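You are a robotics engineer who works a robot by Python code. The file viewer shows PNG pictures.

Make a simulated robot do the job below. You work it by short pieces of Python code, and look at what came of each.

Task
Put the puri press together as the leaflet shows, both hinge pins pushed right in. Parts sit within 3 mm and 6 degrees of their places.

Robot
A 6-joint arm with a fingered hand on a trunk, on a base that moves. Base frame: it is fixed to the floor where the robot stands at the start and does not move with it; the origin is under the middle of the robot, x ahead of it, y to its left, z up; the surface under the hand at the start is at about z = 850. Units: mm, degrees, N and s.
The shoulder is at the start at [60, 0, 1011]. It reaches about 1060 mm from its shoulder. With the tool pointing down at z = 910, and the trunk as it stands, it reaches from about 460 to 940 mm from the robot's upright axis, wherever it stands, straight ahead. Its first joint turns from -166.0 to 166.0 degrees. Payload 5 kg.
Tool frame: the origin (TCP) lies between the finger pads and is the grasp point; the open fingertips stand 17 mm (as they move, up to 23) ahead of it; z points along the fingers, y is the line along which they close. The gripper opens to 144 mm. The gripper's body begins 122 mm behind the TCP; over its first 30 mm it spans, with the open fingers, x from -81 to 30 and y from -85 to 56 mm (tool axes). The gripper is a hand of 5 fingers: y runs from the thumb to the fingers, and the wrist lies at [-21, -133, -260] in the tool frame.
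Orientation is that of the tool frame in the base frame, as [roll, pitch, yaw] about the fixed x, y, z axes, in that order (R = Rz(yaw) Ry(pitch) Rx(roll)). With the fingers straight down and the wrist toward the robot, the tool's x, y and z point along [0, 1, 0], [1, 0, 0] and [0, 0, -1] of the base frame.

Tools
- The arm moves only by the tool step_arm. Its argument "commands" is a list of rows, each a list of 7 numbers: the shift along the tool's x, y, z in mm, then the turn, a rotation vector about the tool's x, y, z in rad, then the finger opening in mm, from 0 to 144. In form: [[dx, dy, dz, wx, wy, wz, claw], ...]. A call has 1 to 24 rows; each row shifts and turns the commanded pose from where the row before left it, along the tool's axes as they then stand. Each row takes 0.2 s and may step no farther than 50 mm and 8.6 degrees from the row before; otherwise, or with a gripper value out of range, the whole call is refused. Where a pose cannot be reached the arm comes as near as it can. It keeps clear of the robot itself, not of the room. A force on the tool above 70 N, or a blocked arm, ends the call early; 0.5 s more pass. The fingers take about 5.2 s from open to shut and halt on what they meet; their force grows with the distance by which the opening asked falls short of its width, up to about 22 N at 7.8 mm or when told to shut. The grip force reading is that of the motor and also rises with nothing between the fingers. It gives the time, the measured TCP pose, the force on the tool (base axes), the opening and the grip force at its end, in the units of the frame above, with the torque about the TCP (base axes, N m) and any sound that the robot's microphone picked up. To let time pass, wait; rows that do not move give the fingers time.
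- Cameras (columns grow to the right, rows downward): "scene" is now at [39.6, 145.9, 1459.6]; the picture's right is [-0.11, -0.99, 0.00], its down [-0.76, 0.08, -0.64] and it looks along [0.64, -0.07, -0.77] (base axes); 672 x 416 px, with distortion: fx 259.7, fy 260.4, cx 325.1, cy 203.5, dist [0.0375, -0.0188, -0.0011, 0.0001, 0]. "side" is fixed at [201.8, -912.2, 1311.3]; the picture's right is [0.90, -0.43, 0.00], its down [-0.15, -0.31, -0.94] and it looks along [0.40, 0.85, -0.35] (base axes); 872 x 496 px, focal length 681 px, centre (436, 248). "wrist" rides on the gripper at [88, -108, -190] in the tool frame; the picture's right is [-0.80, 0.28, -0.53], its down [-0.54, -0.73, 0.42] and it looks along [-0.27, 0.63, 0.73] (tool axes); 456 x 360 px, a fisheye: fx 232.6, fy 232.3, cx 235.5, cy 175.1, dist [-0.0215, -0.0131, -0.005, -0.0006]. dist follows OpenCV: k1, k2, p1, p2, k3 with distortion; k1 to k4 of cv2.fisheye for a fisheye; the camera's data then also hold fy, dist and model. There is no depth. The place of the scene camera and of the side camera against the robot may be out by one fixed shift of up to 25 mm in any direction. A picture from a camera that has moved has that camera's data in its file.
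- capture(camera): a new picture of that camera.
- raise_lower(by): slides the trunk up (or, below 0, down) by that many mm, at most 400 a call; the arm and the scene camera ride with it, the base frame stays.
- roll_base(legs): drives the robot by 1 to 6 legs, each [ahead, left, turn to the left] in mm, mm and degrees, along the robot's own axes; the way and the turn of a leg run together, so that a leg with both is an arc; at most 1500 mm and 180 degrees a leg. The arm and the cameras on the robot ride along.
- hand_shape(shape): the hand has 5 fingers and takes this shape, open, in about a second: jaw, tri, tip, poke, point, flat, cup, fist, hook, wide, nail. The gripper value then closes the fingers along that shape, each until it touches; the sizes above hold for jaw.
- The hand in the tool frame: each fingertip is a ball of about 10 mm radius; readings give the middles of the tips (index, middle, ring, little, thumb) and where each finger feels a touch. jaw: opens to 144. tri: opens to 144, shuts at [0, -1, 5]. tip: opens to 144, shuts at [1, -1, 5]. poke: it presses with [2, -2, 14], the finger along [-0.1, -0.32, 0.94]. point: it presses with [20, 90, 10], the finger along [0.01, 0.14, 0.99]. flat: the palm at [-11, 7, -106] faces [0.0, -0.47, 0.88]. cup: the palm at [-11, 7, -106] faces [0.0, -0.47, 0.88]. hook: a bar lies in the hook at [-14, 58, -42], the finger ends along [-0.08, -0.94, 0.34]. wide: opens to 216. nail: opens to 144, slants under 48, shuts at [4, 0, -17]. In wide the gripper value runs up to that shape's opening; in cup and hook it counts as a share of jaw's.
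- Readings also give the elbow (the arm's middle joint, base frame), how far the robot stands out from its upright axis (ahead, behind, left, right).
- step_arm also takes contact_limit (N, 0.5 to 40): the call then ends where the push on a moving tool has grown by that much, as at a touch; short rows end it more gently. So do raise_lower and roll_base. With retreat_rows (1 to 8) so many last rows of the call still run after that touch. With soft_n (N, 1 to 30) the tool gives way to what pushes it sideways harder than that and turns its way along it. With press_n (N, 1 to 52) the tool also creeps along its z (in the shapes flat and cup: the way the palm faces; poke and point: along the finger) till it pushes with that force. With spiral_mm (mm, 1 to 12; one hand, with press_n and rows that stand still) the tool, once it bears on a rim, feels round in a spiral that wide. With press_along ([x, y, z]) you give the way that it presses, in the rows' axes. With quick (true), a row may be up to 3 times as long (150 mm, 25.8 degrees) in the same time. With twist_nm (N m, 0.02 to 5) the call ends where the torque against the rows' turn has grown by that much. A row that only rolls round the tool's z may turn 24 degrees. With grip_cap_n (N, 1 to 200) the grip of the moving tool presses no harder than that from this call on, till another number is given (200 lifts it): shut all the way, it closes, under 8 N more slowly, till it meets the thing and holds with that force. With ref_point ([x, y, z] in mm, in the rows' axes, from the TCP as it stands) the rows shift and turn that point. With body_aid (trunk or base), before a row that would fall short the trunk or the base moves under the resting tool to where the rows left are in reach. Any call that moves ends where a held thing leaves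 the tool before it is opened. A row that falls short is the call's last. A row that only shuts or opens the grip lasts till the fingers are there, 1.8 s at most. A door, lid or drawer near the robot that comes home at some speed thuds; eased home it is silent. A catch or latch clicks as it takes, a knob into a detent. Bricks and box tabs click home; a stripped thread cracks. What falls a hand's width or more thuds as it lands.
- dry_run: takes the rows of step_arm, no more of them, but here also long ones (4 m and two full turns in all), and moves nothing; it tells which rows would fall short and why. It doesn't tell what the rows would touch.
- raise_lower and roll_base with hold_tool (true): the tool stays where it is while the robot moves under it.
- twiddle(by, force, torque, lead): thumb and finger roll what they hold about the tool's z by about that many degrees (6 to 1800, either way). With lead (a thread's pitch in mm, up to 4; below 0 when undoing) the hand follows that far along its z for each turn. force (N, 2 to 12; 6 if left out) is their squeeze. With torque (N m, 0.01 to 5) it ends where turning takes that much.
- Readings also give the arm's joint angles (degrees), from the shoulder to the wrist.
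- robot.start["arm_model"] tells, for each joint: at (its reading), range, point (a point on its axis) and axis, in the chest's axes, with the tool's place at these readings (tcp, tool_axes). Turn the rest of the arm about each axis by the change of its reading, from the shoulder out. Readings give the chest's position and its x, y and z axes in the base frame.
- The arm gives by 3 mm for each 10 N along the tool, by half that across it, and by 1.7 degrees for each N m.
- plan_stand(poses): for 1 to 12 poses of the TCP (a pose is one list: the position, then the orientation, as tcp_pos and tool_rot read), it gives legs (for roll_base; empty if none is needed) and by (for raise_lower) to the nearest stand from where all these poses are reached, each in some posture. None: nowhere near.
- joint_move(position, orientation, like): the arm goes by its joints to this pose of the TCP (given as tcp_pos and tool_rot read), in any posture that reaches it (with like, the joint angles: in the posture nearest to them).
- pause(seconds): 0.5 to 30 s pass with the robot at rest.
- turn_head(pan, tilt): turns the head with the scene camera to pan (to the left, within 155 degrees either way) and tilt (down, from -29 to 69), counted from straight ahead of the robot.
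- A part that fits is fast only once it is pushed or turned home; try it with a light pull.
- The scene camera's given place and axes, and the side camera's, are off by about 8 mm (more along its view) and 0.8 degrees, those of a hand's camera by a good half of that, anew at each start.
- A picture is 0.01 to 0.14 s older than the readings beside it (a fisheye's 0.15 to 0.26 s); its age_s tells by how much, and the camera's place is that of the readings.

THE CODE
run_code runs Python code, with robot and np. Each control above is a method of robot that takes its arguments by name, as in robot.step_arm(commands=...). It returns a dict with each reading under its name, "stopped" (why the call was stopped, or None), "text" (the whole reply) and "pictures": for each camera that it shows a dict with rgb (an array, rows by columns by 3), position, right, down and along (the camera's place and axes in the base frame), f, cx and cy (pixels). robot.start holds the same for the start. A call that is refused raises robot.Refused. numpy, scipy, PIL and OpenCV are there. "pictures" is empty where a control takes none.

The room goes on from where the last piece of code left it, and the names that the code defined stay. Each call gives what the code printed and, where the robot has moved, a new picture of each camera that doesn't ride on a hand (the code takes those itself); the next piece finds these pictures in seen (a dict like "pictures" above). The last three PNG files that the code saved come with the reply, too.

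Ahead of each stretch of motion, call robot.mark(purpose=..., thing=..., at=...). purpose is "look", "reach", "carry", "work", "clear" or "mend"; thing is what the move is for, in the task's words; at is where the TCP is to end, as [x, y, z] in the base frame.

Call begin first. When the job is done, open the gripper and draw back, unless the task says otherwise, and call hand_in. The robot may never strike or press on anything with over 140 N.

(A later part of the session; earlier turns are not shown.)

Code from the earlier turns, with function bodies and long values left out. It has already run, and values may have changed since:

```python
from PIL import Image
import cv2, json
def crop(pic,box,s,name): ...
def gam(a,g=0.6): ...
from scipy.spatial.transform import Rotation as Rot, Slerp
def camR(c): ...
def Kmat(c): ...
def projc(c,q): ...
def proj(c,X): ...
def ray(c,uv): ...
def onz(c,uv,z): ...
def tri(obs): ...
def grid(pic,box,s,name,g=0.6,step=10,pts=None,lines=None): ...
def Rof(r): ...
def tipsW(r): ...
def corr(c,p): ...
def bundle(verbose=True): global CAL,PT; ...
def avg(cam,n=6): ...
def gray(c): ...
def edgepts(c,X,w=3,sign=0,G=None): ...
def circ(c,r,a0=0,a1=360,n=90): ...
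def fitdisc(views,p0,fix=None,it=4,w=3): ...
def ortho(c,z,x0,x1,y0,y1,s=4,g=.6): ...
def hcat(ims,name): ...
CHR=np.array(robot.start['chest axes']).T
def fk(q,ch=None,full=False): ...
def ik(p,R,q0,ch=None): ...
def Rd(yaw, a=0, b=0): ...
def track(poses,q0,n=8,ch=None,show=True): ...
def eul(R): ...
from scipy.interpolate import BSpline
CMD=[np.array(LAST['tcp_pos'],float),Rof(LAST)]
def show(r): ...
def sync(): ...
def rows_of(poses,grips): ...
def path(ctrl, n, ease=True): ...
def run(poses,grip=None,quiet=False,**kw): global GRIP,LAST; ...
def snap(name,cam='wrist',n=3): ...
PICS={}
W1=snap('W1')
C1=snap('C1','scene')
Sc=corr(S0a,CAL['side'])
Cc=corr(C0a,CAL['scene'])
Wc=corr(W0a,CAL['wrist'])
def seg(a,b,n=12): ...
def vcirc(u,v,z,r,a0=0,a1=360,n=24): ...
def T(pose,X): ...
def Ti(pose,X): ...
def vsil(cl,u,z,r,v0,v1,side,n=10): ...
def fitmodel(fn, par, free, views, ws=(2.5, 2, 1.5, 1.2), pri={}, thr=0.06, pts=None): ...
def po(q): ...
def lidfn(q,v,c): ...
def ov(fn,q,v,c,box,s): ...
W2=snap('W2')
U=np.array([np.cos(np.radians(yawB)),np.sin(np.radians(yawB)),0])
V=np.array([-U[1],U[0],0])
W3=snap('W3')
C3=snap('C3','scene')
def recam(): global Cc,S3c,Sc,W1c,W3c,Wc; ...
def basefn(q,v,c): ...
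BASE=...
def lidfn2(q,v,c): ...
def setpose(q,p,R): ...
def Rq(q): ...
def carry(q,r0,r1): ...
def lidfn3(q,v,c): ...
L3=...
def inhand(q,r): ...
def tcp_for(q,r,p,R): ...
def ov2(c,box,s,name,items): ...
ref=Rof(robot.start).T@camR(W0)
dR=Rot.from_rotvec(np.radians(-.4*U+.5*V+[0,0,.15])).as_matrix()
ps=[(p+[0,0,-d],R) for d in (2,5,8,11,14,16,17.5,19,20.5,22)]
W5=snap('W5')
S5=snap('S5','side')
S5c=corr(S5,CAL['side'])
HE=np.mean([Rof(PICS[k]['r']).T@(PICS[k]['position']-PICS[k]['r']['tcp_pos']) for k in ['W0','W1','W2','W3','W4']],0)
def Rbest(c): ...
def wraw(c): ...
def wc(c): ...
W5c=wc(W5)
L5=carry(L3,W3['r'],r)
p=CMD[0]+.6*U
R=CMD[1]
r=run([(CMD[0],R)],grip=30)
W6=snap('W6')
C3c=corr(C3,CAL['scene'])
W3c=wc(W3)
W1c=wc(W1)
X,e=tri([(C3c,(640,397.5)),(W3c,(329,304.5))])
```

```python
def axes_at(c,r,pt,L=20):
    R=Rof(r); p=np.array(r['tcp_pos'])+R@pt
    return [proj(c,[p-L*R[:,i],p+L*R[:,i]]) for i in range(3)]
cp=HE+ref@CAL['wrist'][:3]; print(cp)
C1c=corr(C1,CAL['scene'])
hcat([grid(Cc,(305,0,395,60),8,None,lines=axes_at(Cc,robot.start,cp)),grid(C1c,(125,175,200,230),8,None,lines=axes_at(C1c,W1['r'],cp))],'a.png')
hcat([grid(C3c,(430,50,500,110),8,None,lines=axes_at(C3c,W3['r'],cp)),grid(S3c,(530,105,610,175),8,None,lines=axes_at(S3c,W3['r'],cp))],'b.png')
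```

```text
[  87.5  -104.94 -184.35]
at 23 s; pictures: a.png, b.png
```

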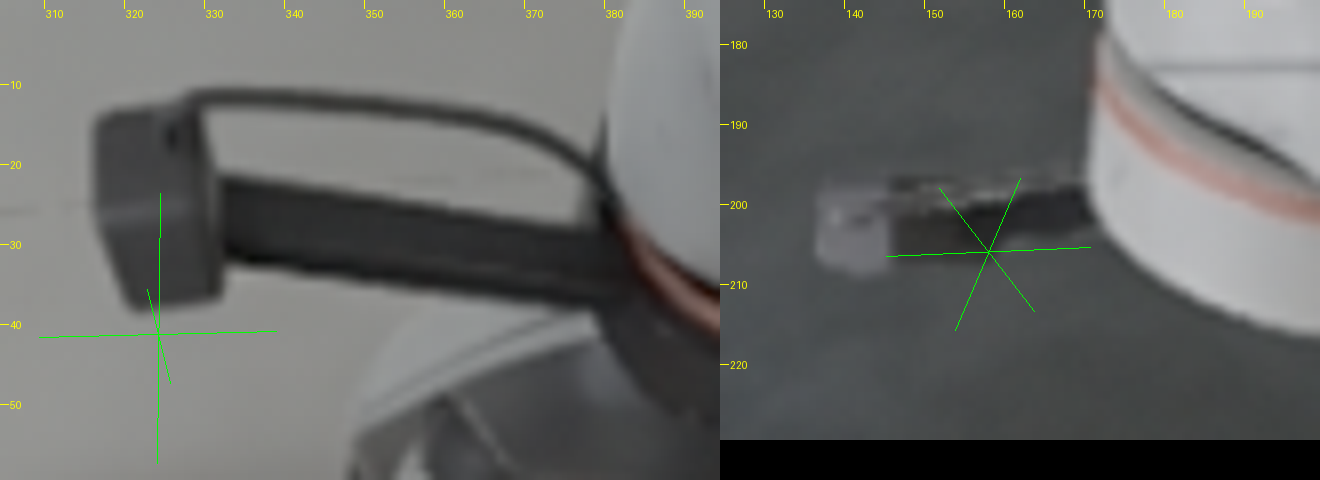

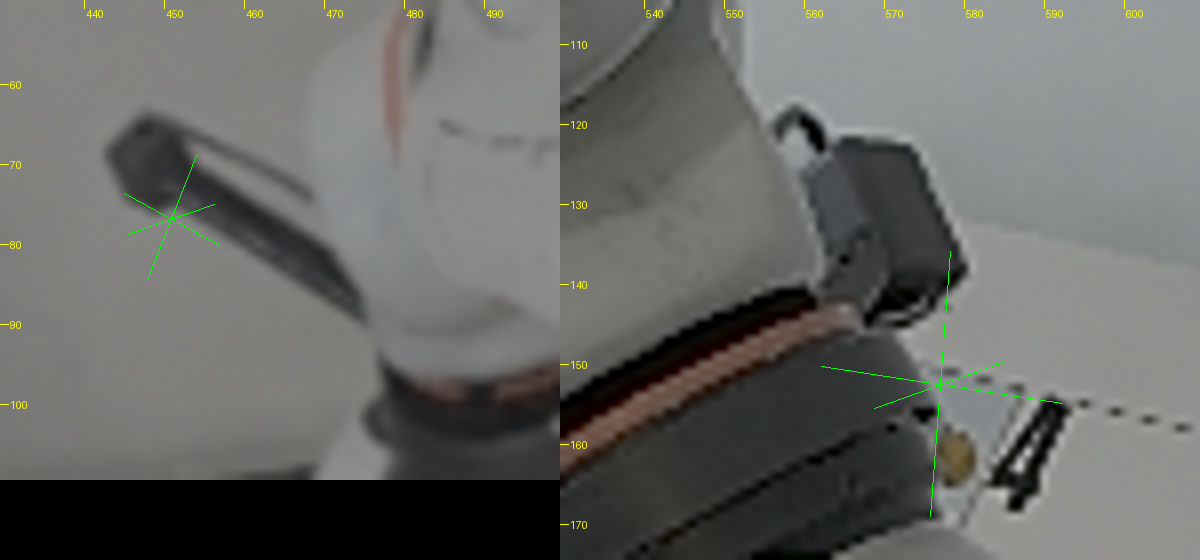

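```python
robot.mark(purpose='clear',thing='lid (upper plate) of the puri press',at=[680,-320,985])
r=run(path([(CMD[0]+[0,0,60],CMD[1]),([680,-320,985],Rd(35))],6),grip=40,quiet=True)
W7=snap('W7'); S7=snap('S7','side')
robot.mark(purpose='reach',thing='first hinge pin',at=[455,132,917])
r=robot.hand_shape(shape='tip'); print(r['fingertips'],r['grip_width']); GRIP=144
r=robot.roll_base(legs=[[19,-65,0]]); LAST=r; sync(); print(r['text'])
W8=snap('W8'); S8=snap('S8','side'); C8=snap('C8','scene')
LF=setpose(L3,T(po(BASE),[0,0,3.8])[0],Rq(BASE))
ov2(wc(W7),(60,60,330,270),5,'a.png',[(lidfn3,LF,'all'),(basefn,BASE,'all')])
ov2(wc(W8),(60,100,330,310),5,'b.png',[(lidfn3,LF,'all'),(basefn,BASE,'all')])
grid(S8,(520,230,780,480),5,'c.png',pts=proj(Sc,tipsW(r)))
```

```text
dev [0.8 0.2 0.2] [-0.11 -0.2   0.3 ]
[[0.2, 80.1, 4.3], [-12.7, -7.0, -63.4], [-36.0, -10.6, -73.3], [-52.5, -14.1, -80.4], [-0.3, -82.0, 2.9]] 138.5
time: 27.3
tcp_pos: [700.3, -386.3, 986.8]
tool_rot: [179.9, -0.1, 35.2]
ft_force: [-0.2, -0.8, 0.6]
moment: [0.02, 0.0, 0.0]
grip_width: 143.5
grip_force: 0.0
shape: tip
fingertips: [[0.2, 80.1, 4.3], [-13.0, -4.9, -67.1], [-35.9, -10.3, -78.1], [-51.3, -11.7, -88.1], [-0.6, -82.6, 2.9]]
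joint angles: [23.1, 21.3, 0.0, 85.3, -40.5, 51.0, 33.2]
elbow: [232.2, -129.9, 1327.5]
trunk travel left (down, up): [-420.0, 170.0]
robot x, y, heading: [17.0, -63.2, 0.2]
stands out: [742.0, 319.0, 319.0, 403.0]
chest position: [20.5, -65.1, 1010.9]
chest axes: [[1.0, -0.0001, -0.0012], [0.0001, 1.0, 0.0004], [0.0012, -0.0004, 1.0]]
head pan, tilt: [-6.1, 50.2]
at 27 s; pictures: scene, side, a.png, b.png, c.png
```

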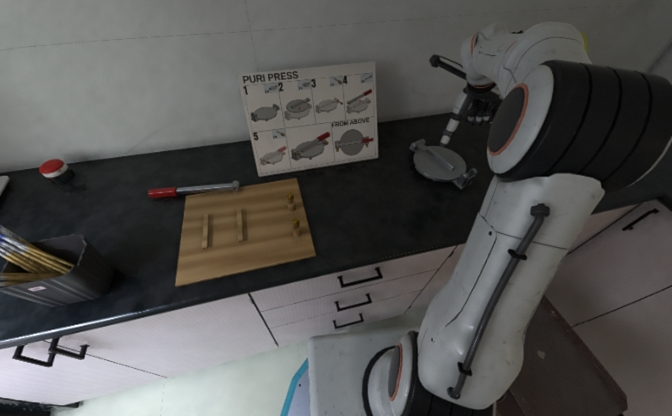

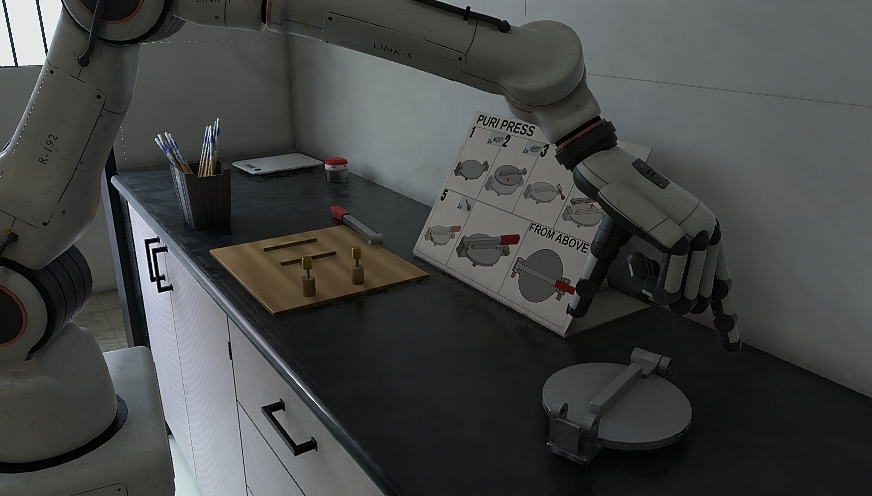

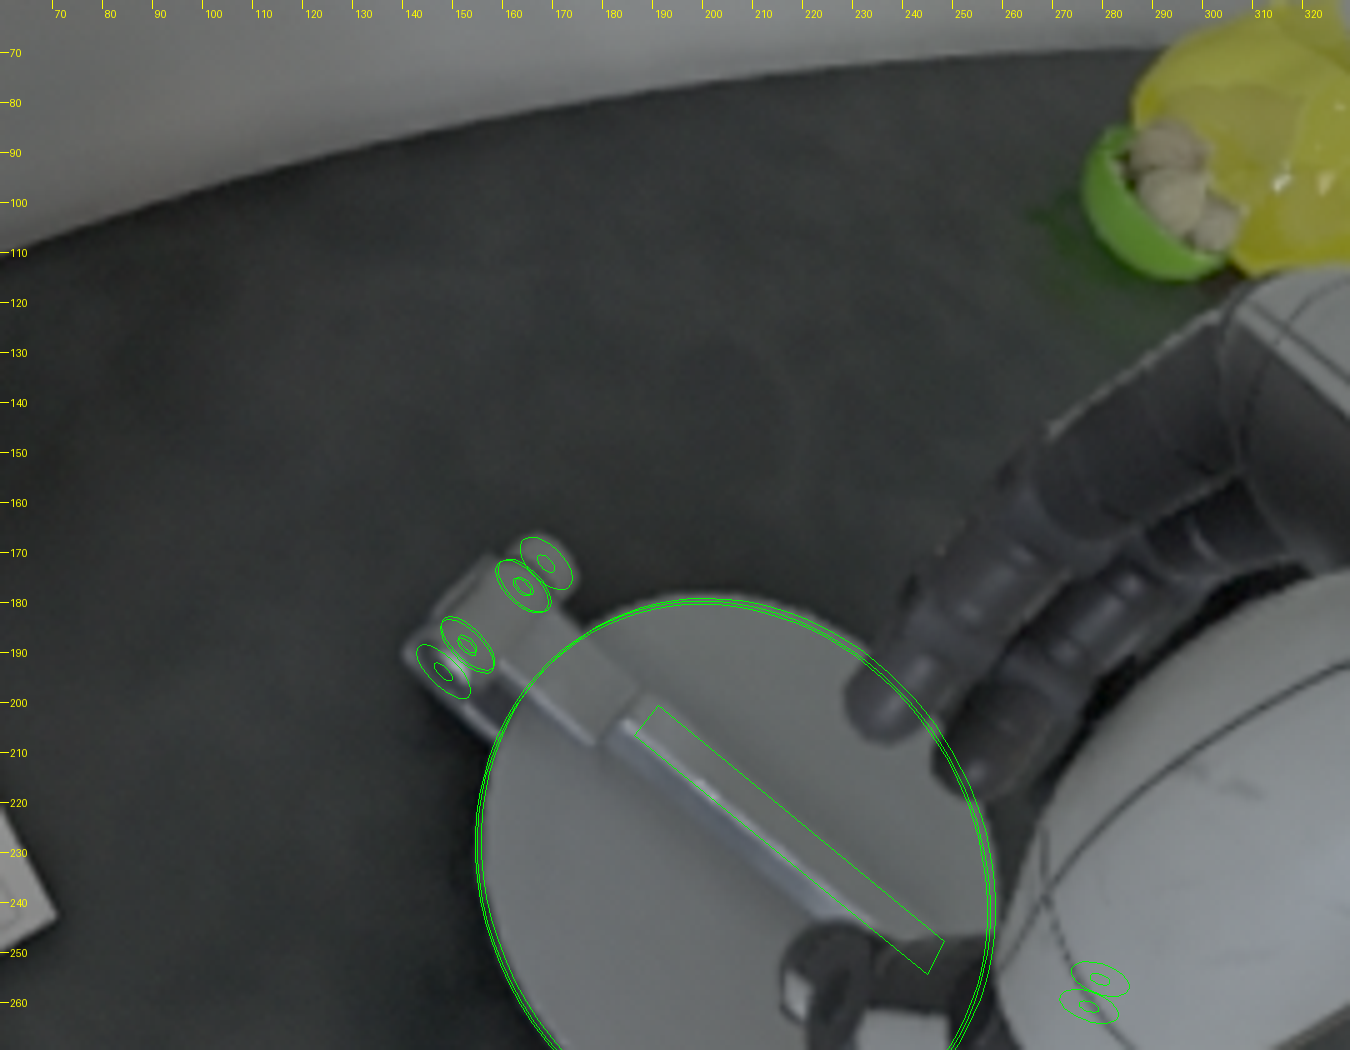

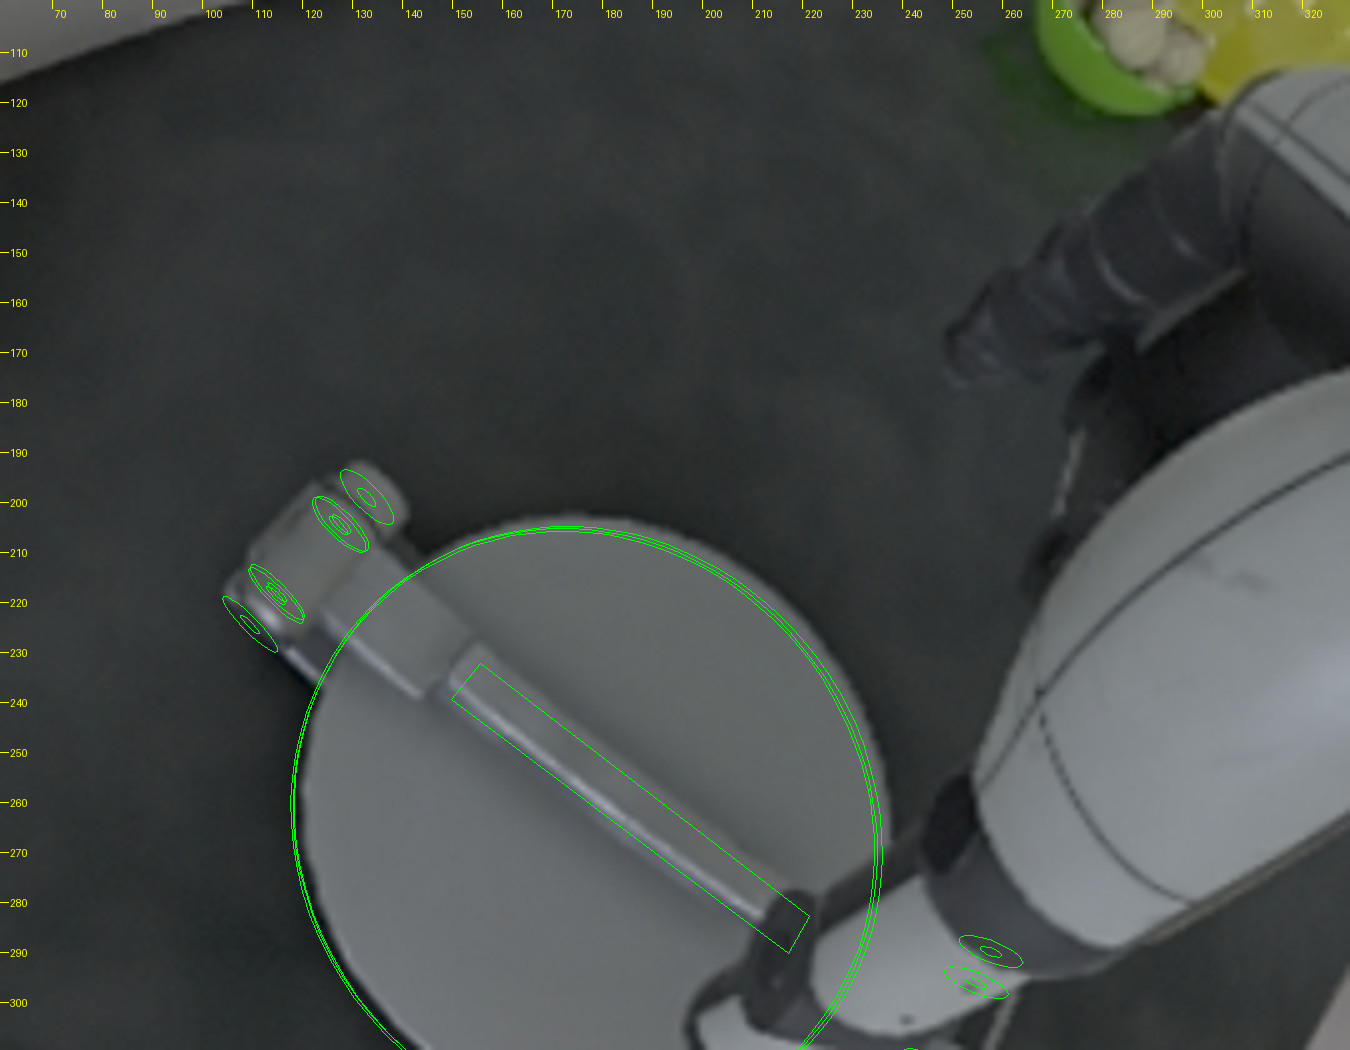

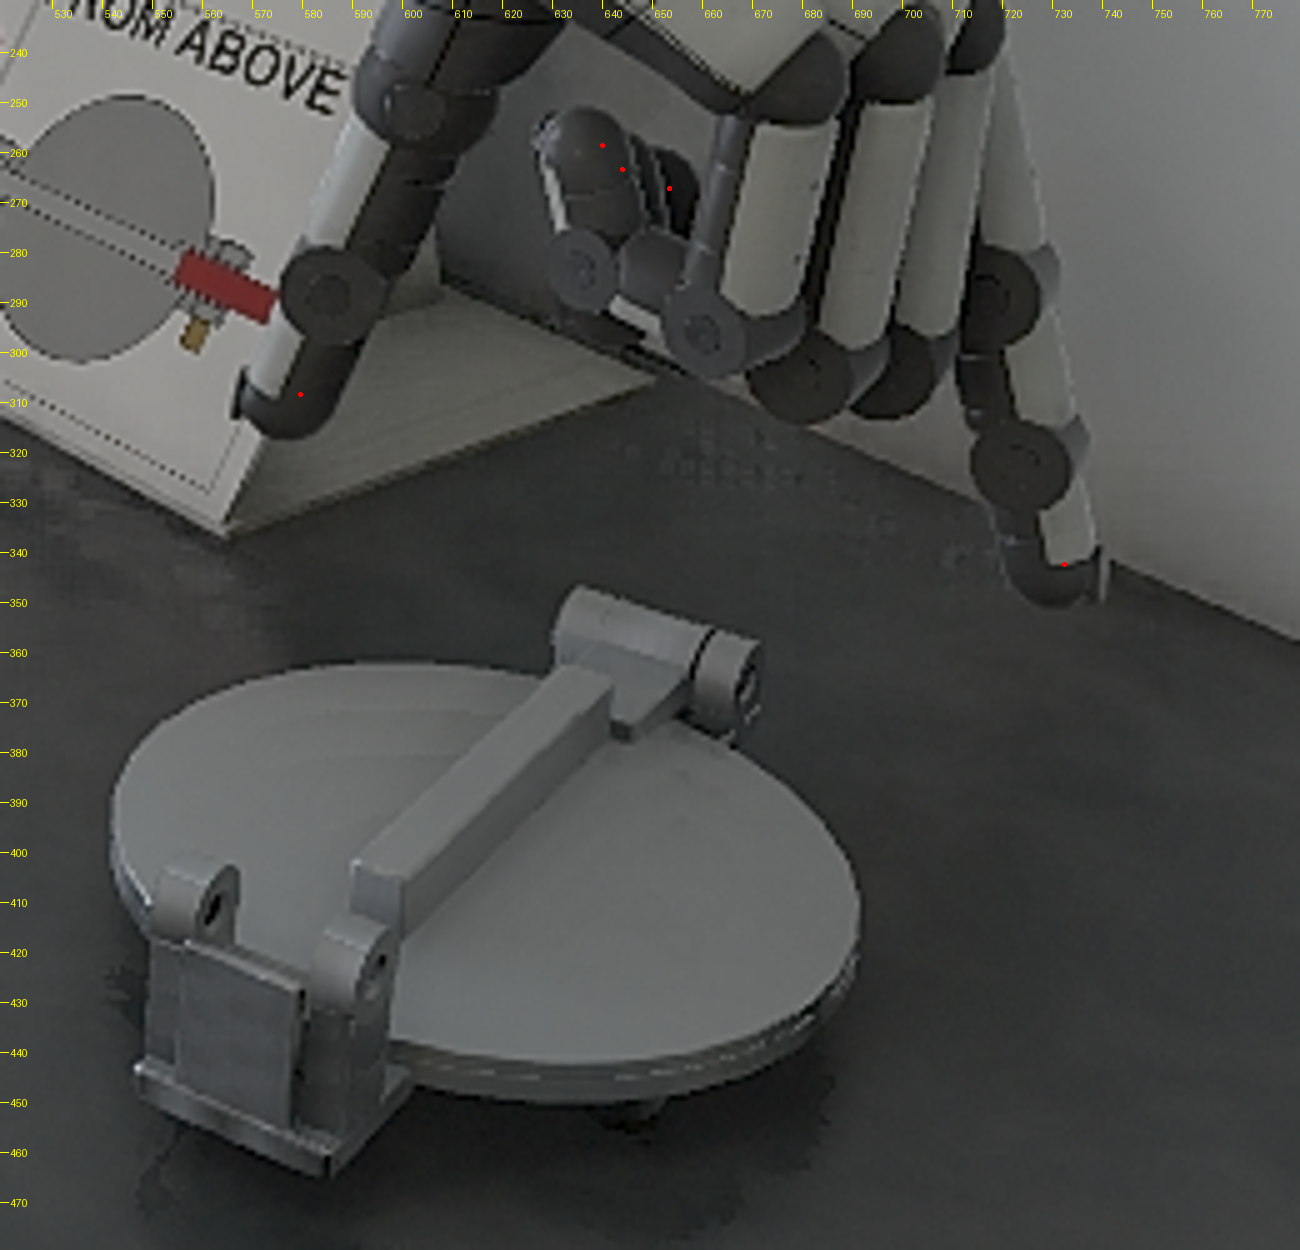

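```python
def pressfn(q,v,c):
    P_=po(q); cl=Ti(P_,c['position'])[0]
    rim=lambda a,b,z=0:circ([0,0,z],q['R'],a,b,int(abs(b-a)/4)+2)
    hu,hz,tu,tz,er,vi,vo=[q[k] for k in('hu','hz','tu','tz','er','vi','vo')]
    L=[vcirc(hu,-vo,hz,er,20,160,14)]
    if v=='W7': L+=[rim(-80,-20,3.5),rim(22,140,1)]
    if v=='W8': L+=[rim(-145,-20,3.5),rim(22,140,2)]
    return [T(P_,X) for X in L]
B7=fitmodel(pressfn,BASE,['x','y','rz','R'],{'W7':wc(W7)})
B8=fitmodel(pressfn,dict(BASE,y=BASE['y']-3),['x','y','rz','R'],{'W8':wc(W8)})
C8c=corr(C8,CAL['scene'])
A=np.array(ortho(C3c,858,310,700,60,500,1)).astype(np.float32); B=np.array(ortho(C8c,858,310,700,60,500,1)).astype(np.float32)
f=lambda a:a[...,0]-a[...,2]
cc,M=cv2.findTransformECC(f(A),f(B),np.eye(2,3,dtype=np.float32),cv2.MOTION_EUCLIDEAN,(3,200,1e-6))
d=M@[220,195,1]-[220,195]; print('board shift x,y',-d[1],-d[0],'rot',np.degrees(M[0,1]))
CH2=np.array(LAST['chest position'])
for yaw in (110,115,120):
    R=Rd(yaw,-78); p=np.array([455,128,917]); print(yaw,'cam',p+R@[103,-110,-200],'edge x there',307-(p+R@[103,-110,-200]-[0,252,0])[1]*.154)
    q=track([('mid',[560,-60,1020],Rd(80,-35)),('pre',p+[0,0,40],R),('pick',p,R)],LAST['joint angles'],ch=CH2)
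H1=T(po(BASE),[BASE['hu'],0,BASE['hz']])[0]+[0,-3.5,0]
for b in (20,25,30):
    R=Rd(115.2,12,-b)
    track([('up',p+[0,0,70],Rd(115,-78)),('mid',[640,-160,1010],Rd(112,-30,-12)),('above',H1-90*V-5*R[:,2]+[-20,0,50],R),('pre',H1-89*V-5*R[:,2],R),('in',H1-38*V-5*R[:,2],Rd(115.2,12,-5))],q,ch=CH2)
```

```text
{'x': 687.07, 'y': -356.52, 'rz': 25.05, 'R': 84.96} med res 0.17 n 62
{'x': 687.69, 'y': -358.49, 'rz': 25.0, 'R': 84.81} med res 0.10 n 78
board shift x,y -0.008272594488516916 0.014528830792187364 rot -0.0014585237
110 cam [277.4  294.33 857.83] edge x there 300.4807444675884
mid [-23.  -5. 117. -74.  72.  27.] err 0.0 maxerr 0.0 sv 1.28 dq 7 wristz [1245. 1200.]
pre [ -67.   17.  126. -111.  106.   27.] err 0.0 maxerr 0.0 sv 1.86 dq 7 wristz [1032. 1020.]
pick [ -67.   22.  126. -110.  105.   34.] err 0.0 maxerr 0.0 sv 2.06 dq 1 wristz [992. 980.]
115 cam [263.58 278.22 857.83] edge x there 302.9619593648488
mid [-23.  -5. 117. -74.  72.  27.] err 0.0 maxerr 0.0 sv 1.28 dq 7 wristz [1245. 1200.]
pre [ -68.   14.  131. -112.  103.   30.] err 0.0 maxerr 0.0 sv 1.85 dq 7 wristz [1032. 1020.]
pick [ -68.   20.  131. -112.  101.   36.] err 0.0 maxerr 0.0 sv 2.09 dq 1 wristz [992. 980.]
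120 cam [251.21 260.97 857.83] edge x there 305.61923828005837
mid [-23.  -5. 117. -74.  72.  27.] err 0.0 maxerr 0.0 sv 1.28 dq 7 wristz [1245. 1200.]
pre [ -69.   11.  135. -114.   99.   33.] err 0.0 maxerr 0.0 sv 1.83 dq 7 wristz [1032. 1020.]
pick [ -69.   17.  135. -115.   99.   39.] err 0.0 maxerr 0.0 sv 2.09 dq 1 wristz [992. 980.]
up [ -68.   10.  130. -112.  104.   25.] err 0.0 maxerr 0.0 sv 2.09 dq 2 wristz [1062. 1050.]
mid [  9. -11. 128.  19.   8. -60.] err 0.0 maxerr 0.0 sv 0.19 dq 91 wristz [1213. 1175.]
above [  41.   62.   35.   32.   90. -103.] err 0.0 maxerr 0.0 sv 0.44 dq 40 wristz [1127. 1090.]
pre [  40.   70.   28.   33.   89. -103.] err 0.0 maxerr 0.0 sv 0.46 dq 1 wristz [1077. 1040.]
in [ 35.  60.  39.  19.  86. -92.] err 0.0 maxerr 0.0 sv 0.52 dq 2 wristz [1125. 1074.]
up [ -68.   10.  130. -112.  104.   25.] err 0.0 maxerr 0.0 sv 2.09 dq 2 wristz [1062. 1050.]
mid [  9. -11. 128.  19.   8. -60.] err 0.0 maxerr 0.0 sv 0.19 dq 91 wristz [1213. 1175.]
above [  42.   60.   41.   39.   89. -109.] err 0.0 maxerr 0.0 sv 0.44 dq 44 wristz [1108. 1076.]
pre [  41.   68.   35.   40.   87. -109.] err 0.0 maxerr 0.0 sv 0.64 dq 1 wristz [1058. 1026.]
in [ 35.  60.  39.  19.  86. -92.] err 0.0 maxerr 0.0 sv 0.67 dq 3 wristz [1125. 1074.]
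up [ -68.   10.  130. -112.  104.   25.] err 0.0 maxerr 0.0 sv 2.09 dq 2 wristz [1062. 1050.]
mid [  9. -11. 128.  19.   8. -60.] err 0.0 maxerr 0.0 sv 0.19 dq 91 wristz [1213. 1175.]
above [  43.   60.   46.   45.   88. -115.] err 0.0 maxerr 0.0 sv 0.44 dq 48 wristz [1087. 1061.]
pre [  42.   67.   40.   46.   87. -115.] err 0.0 maxerr 0.0 sv 0.75 dq 1 wristz [1037. 1011.]
in [ 35.  60.  39.  19.  86. -92.] err 0.0 maxerr 0.0 sv 0.71 dq 4 wristz [1125. 1074.]
at 27 s; pictures: none, as the robot has not moved
```

```python
for k in ['W5','W6','W7','W8']:
    c=PICS[k]; r_=c['r']; Rr=Rbest(c)
    chR=np.array(r_['chest axes']).T
    pf,Rf=fk(r_['joint angles'],np.zeros(3)); pf=chR@CHR.T@pf+r_['chest position']; Rf=chR@CHR.T@Rf
    print(k,r_['tcp_pos'],'by cam',c['position']-camR(c)@ref.T@HE,'fk',pf, r_['chest position'])
print(C3['position'],C8['position'],C3['right'],C8['right'])
fitmodel(pressfn,BASE,['x','y','rz','R'],{'W7':corr(W7,CAL['wrist'])});fitmodel(pressfn,B8,['x','y','rz','R'],{'W8':corr(W8,CAL['wrist'])})
hcat([Image.fromarray(A.astype(np.uint8)),Image.fromarray(B.astype(np.uint8)),Image.fromarray(np.clip(128+3*(A-B),0,255).astype(np.uint8))],'a.png')
```

```text
W5 [692.5, -353.5, 898.3] by cam [ 695.75 -352.99  898.23] fk [ 692.2  -354.62  898.32] [0.9, -1.0, 1010.2]
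W6 [694.3, -352.7, 897.5] by cam [ 696.76 -353.54  898.75] fk [ 692.88 -354.37  898.69] [0.7, -0.9, 1010.2]
W7 [680.8, -319.8, 985.2] by cam [ 683.13 -318.57  984.48] fk [ 679.83 -320.65  985.03] [0.6, -0.9, 1010.2]
W8 [700.3, -386.3, 986.8] by cam [ 701.29 -383.64  984.65] fk [ 699.38 -385.77  986.34] [20.5, -65.1, 1010.9]
[  41.1  144.5 1459.7] [  60.    80.2 1459.6] [-0.11 -0.99 -0.  ] [-0.11 -0.99 -0.  ]
{'x': 688.69, 'y': -355.46, 'rz': 25.12, 'R': 84.84} med res 0.13 n 62
{'x': 688.27, 'y': -356.25, 'rz': 25.09, 'R': 84.41} med res 0.11 n 78
at 27 s; pictures: a.png
```

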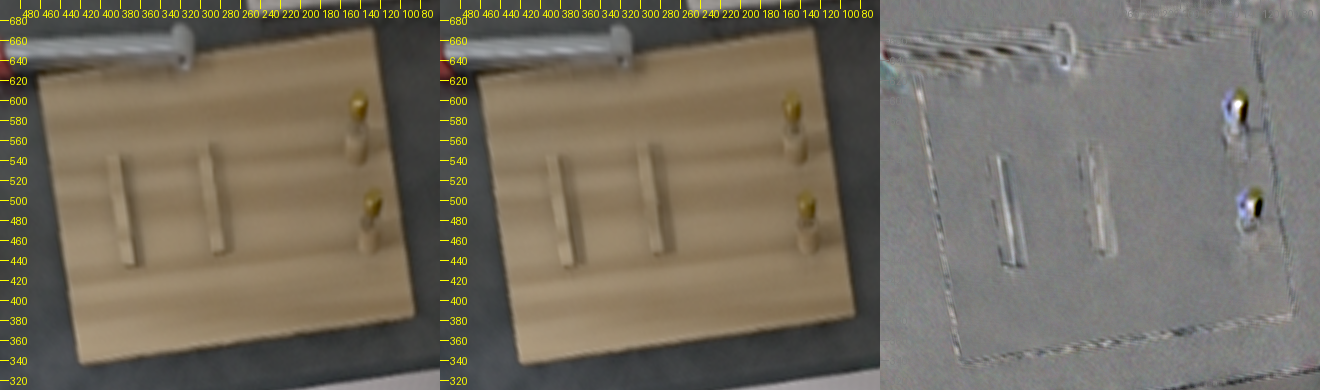

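```python
def wraw(c):
    d=dict(c); d['position']=.25*(np.array(c['r']['tcp_pos'])+Rbest(c)@HE)+.75*c['position']; return d
def ikn(p,R,q0):
    q,e,sv=ik(np.array(p,float),R,q0,CH2); assert e<.5,e; return q
def jpath(qs,n,q0=None):
    q0=ikn(CMD[0],CMD[1],LAST['joint angles']) if q0 is None else q0
    Q=np.array([q0]+list(qs)); m=len(Q); k=min(2,m-1); kn=np.r_[[0]*k,np.linspace(0,1,m-k+1),[1]*k]
    sp=BSpline(kn,Q,k); tt=np.linspace(0,1,150); F=[fk(q,CH2) for q in sp(tt)]
    ds=[np.hypot(np.linalg.norm(b[0]-a[0]),333*Rot.from_matrix(a[1].T@b[1]).magnitude()) for a,b in zip(F,F[1:])]
    s=np.r_[0,np.cumsum(ds)]; i=np.arange(n)+.5; w=np.minimum(1,np.minimum(i,n-i)/max(1,n*.17))
    out=[fk(q,CH2) for q in sp(np.interp(np.cumsum(w)/w.sum()*s[-1],s,tt))]
    return [(p,Rot.from_matrix(R).as_matrix()) for p,R in out]
HP=np.array([[0,60,16],[0,-60,16],[-82,60,-30],[103,-110,-200],[34,60,-100],[-82,-60,-184],[-21,-133,-260]])
nL=np.cross(PT['BR']-PT['BL'],PT['x1']-PT['BL']); nL/=np.linalg.norm(nL); nL*=-np.sign(nL[0])
def check(ps):
    rows=np.array(rows_of(ps,[0]*len(ps))); print('max step',np.linalg.norm(rows[:,:3],axis=1).max(),np.degrees(np.linalg.norm(rows[:,3:6],axis=1)).max())
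    for p,R in ps[1::2]:
        X=HP@R.T+p; print(p.round(),np.round(eul(R)),'minz %.0f leaflet plane %.0f'%(X[:,2].min(),((X-PT['BL'])@nL).min()))
RP=Rd(115,-78); pn=PT['pn']; print(pn)
gp=pn+[0,0,2]-RP@[0.5,-1,4.5]
qpre=ikn(gp+[0,0,32],RP,[-68,14,0,131,-112,103,30]); qup=ikn(gp+[10,-10,110],Rd(112,-72),qpre)
ps=jpath([qup,qpre],24); check(ps)
print(robot.dry_run(commands=rows_of(ps,[36]*24))['text'])
```

```text
[455.5  131.38 913.46]
max step 35.31792466674028 6.560775977652447
[ 700. -369.  983.] [-180.    1.   37.] minz 967 leaflet plane 100
[ 697. -317.  972.] [-178.    6.   42.] minz 955 leaflet plane 88
[ 686. -249.  960.] [-177.   13.   50.] minz 941 leaflet plane 79
[ 667. -185.  952.] [-175.   21.   58.] minz 932 leaflet plane 80
[ 642. -126.  947.] [-173.   28.   66.] minz 927 leaflet plane 83
[612. -72. 947.] [-172.   37.   76.] minz 928 leaflet plane 95
[581. -23. 951.] [-171.   45.   85.] minz 933 leaflet plane 117
[549.  22. 958.] [-171.   53.   95.] minz 942 leaflet plane 146
[517.  64. 965.] [-172.   62.  103.] minz 954 leaflet plane 172
[485. 104. 970.] [-174.   70.  111.] minz 944 leaflet plane 198
[461. 131. 962.] [-179.   76.  114.] minz 910 leaflet plane 212
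[455. 136. 949.] [180.  78. 115.] minz 890 leaflet plane 210
every row is in reach
fingertips at the last pose, as now bent (base frame): [[528.0, 168.0, 946.0], [422.0, 192.0, 973.0], [415.0, 195.0, 998.0], [410.0, 200.0, 1015.0], [379.0, 99.0, 946.0]]
at 27 s; pictures: scene, side
```

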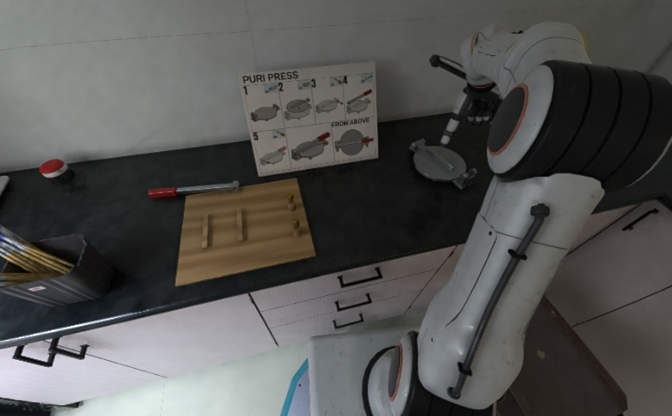

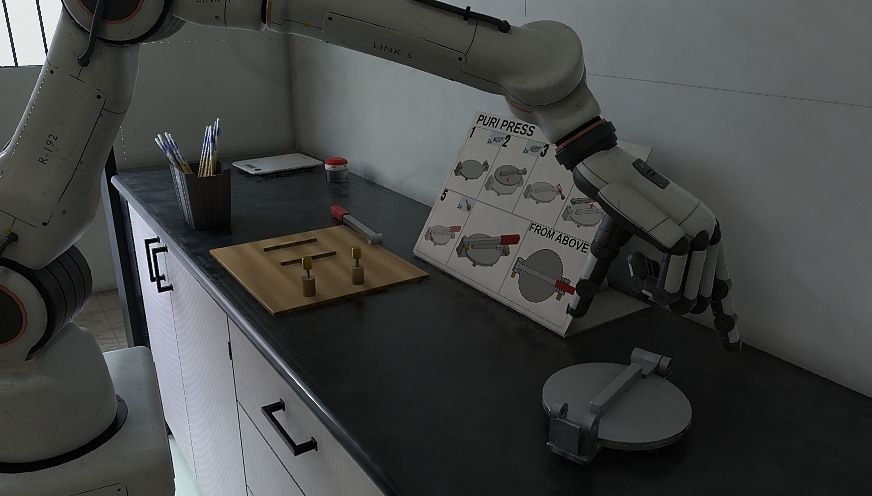

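```python
def lifted(qa,qb,z,f=.5):
    qm=np.array(qa)*(1-f)+np.array(qb)*f; p,R=fk(qm,CH2); p[2]=z; return ikn(p,R,qm)
qn=ikn(CMD[0],CMD[1],LAST['joint angles'])
ps=jpath([lifted(qn,qup,1010),qup,qpre],24); print(min(p[2] for p,_ in ps[:-2]))
robot.mark(purpose='reach',thing='first hinge pin',at=list(gp))
r=run(ps,grip=36)
W9=snap('W9'); S9=snap('S9','side'); C9=snap('C9','scene')
grid(W9,(0,0,456,360),3,'a.png',step=20,pts=proj(wc(W9),np.r_[tipsW(r),[PT[k] for k in ('pn','pf','NR','FR','BR','BL')]]))
grid(S9,(260,200,390,305),10,'b.png',pts=proj(Sc,np.r_[tipsW(r),[pn]]))
```

```text
967.0650057427703
dev [-1.09 -0.2  -2.79] [-0.11 -0.    0.  ]
time: 33.2
tcp_pos: [453.5, 135.5, 946.1]
tool_rot: [-179.8, 78.1, 115.2]
ft_force: [0.1, 0.1, -0.5]
moment: [-0.01, -0.04, 0.02]
grip_width: 40.9
grip_force: 0.0
shape: tip
fingertips: [[4.3, 28.1, 5.6], [-15.1, -5.3, -67.0], [-35.0, -9.4, -79.4], [-51.6, -12.1, -88.3], [0.3, -31.1, 3.9]]
joint angles: [-68.4, 16.1, 0.0, 129.8, -112.1, 103.1, 31.1]
elbow: [128.7, 63.8, 1339.4]
joints allow a turn about the tool's z of: [60.0, -160.0]
trunk travel left (down, up): [-420.0, 170.0]
robot x, y, heading: [17.0, -63.3, 0.2]
stands out: [477.0, 319.0, 434.0, 319.0]
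chest position: [19.1, -63.1, 1010.6]
chest axes: [[1.0, -0.0001, -0.0002], [0.0001, 1.0, -0.0014], [0.0002, 0.0014, 1.0]]
head pan, tilt: [-6.1, 50.2]
at 33 s; pictures: scene, side, a.png, b.png
```

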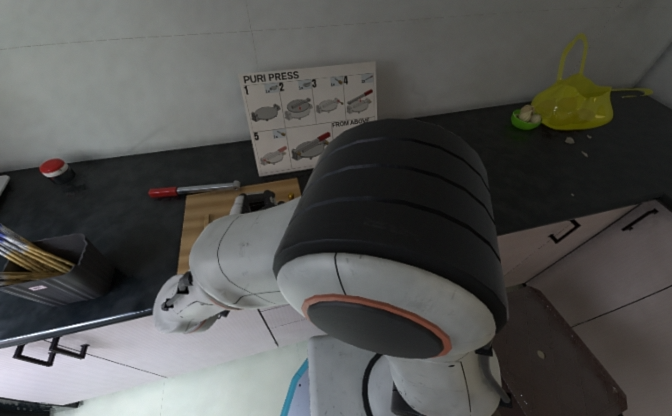

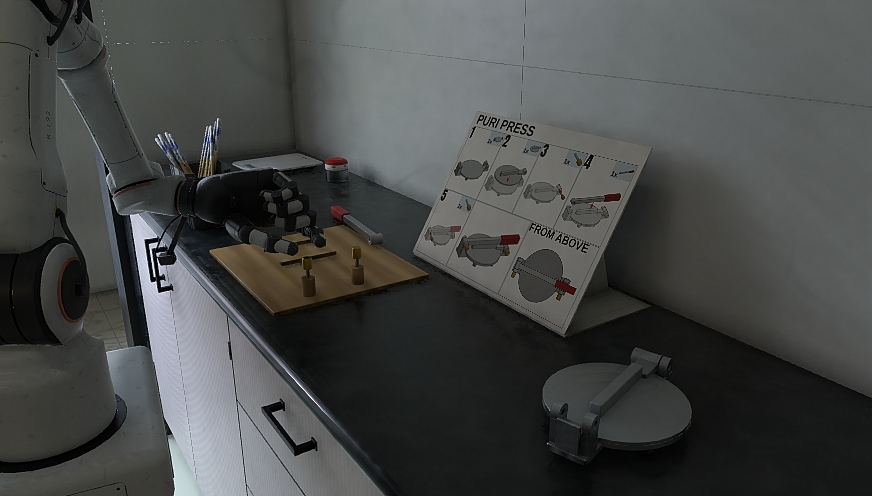

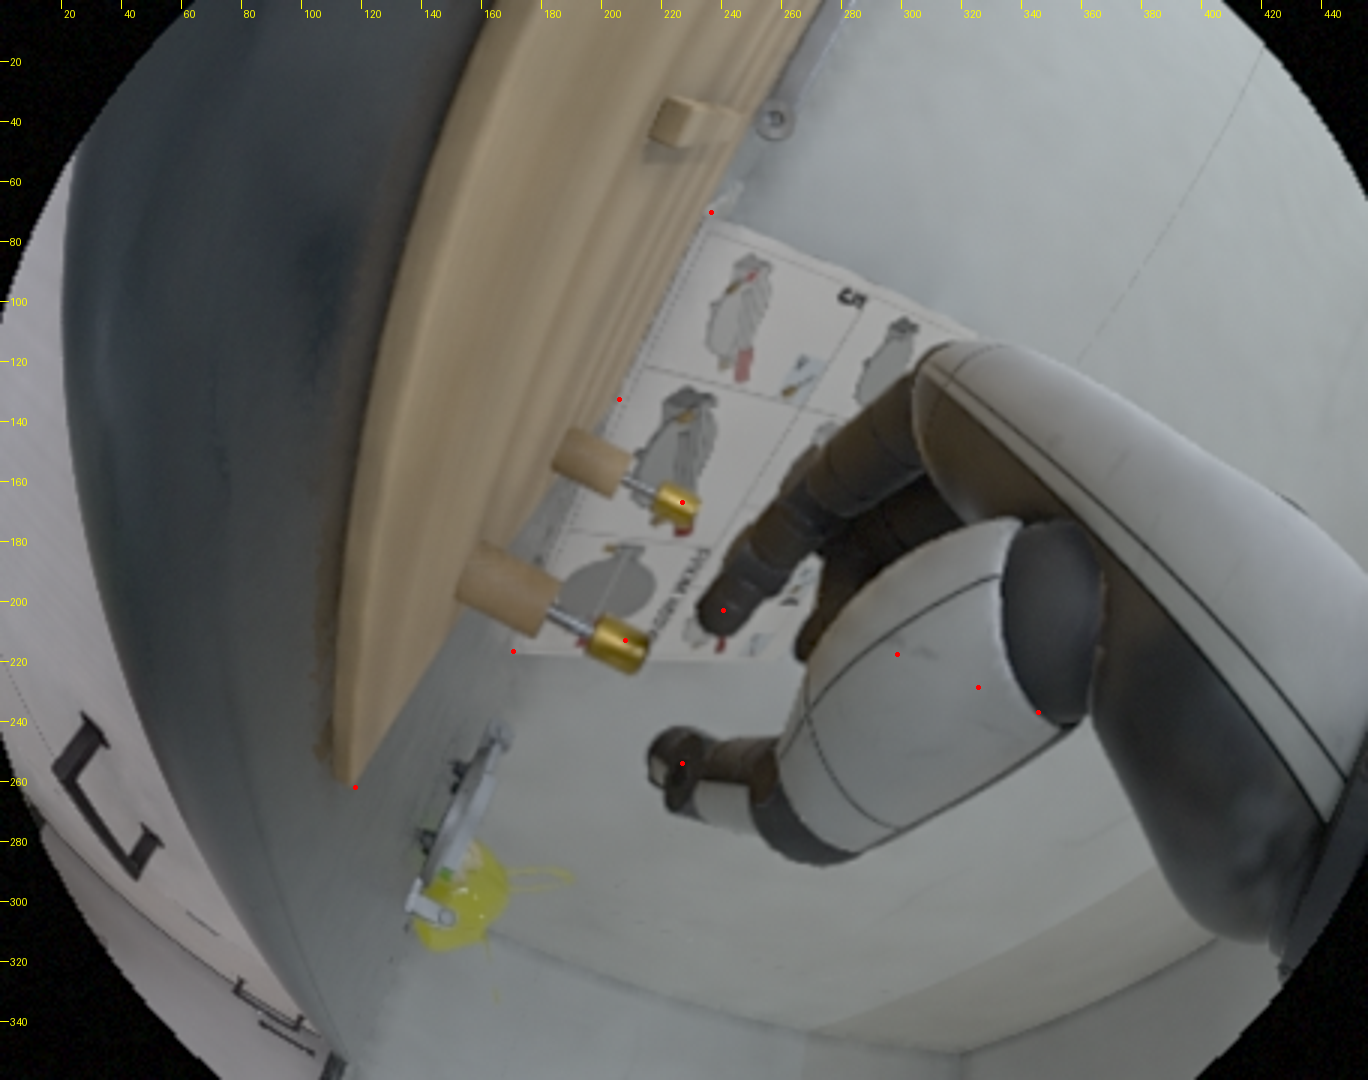

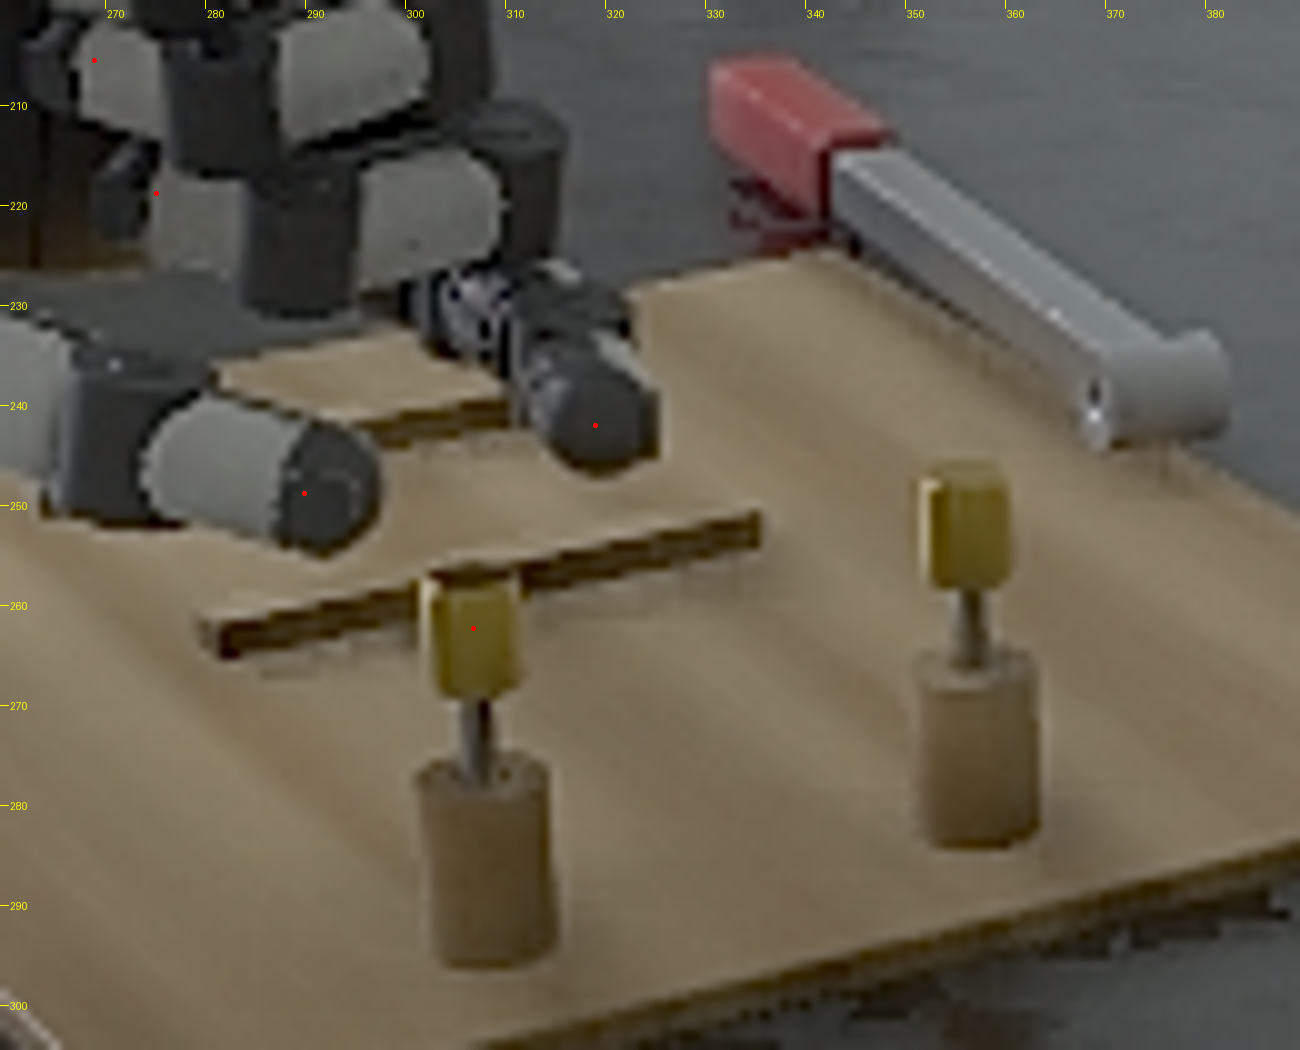

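```python
grid(W9,(140,130,280,275),9,'a.png'); grid(W9,(200,20,310,150),9,'b.png'); grid(W9,(95,230,185,320),10,'c.png')
```

```text
at 33 s; pictures: a.png, b.png, c.png
```

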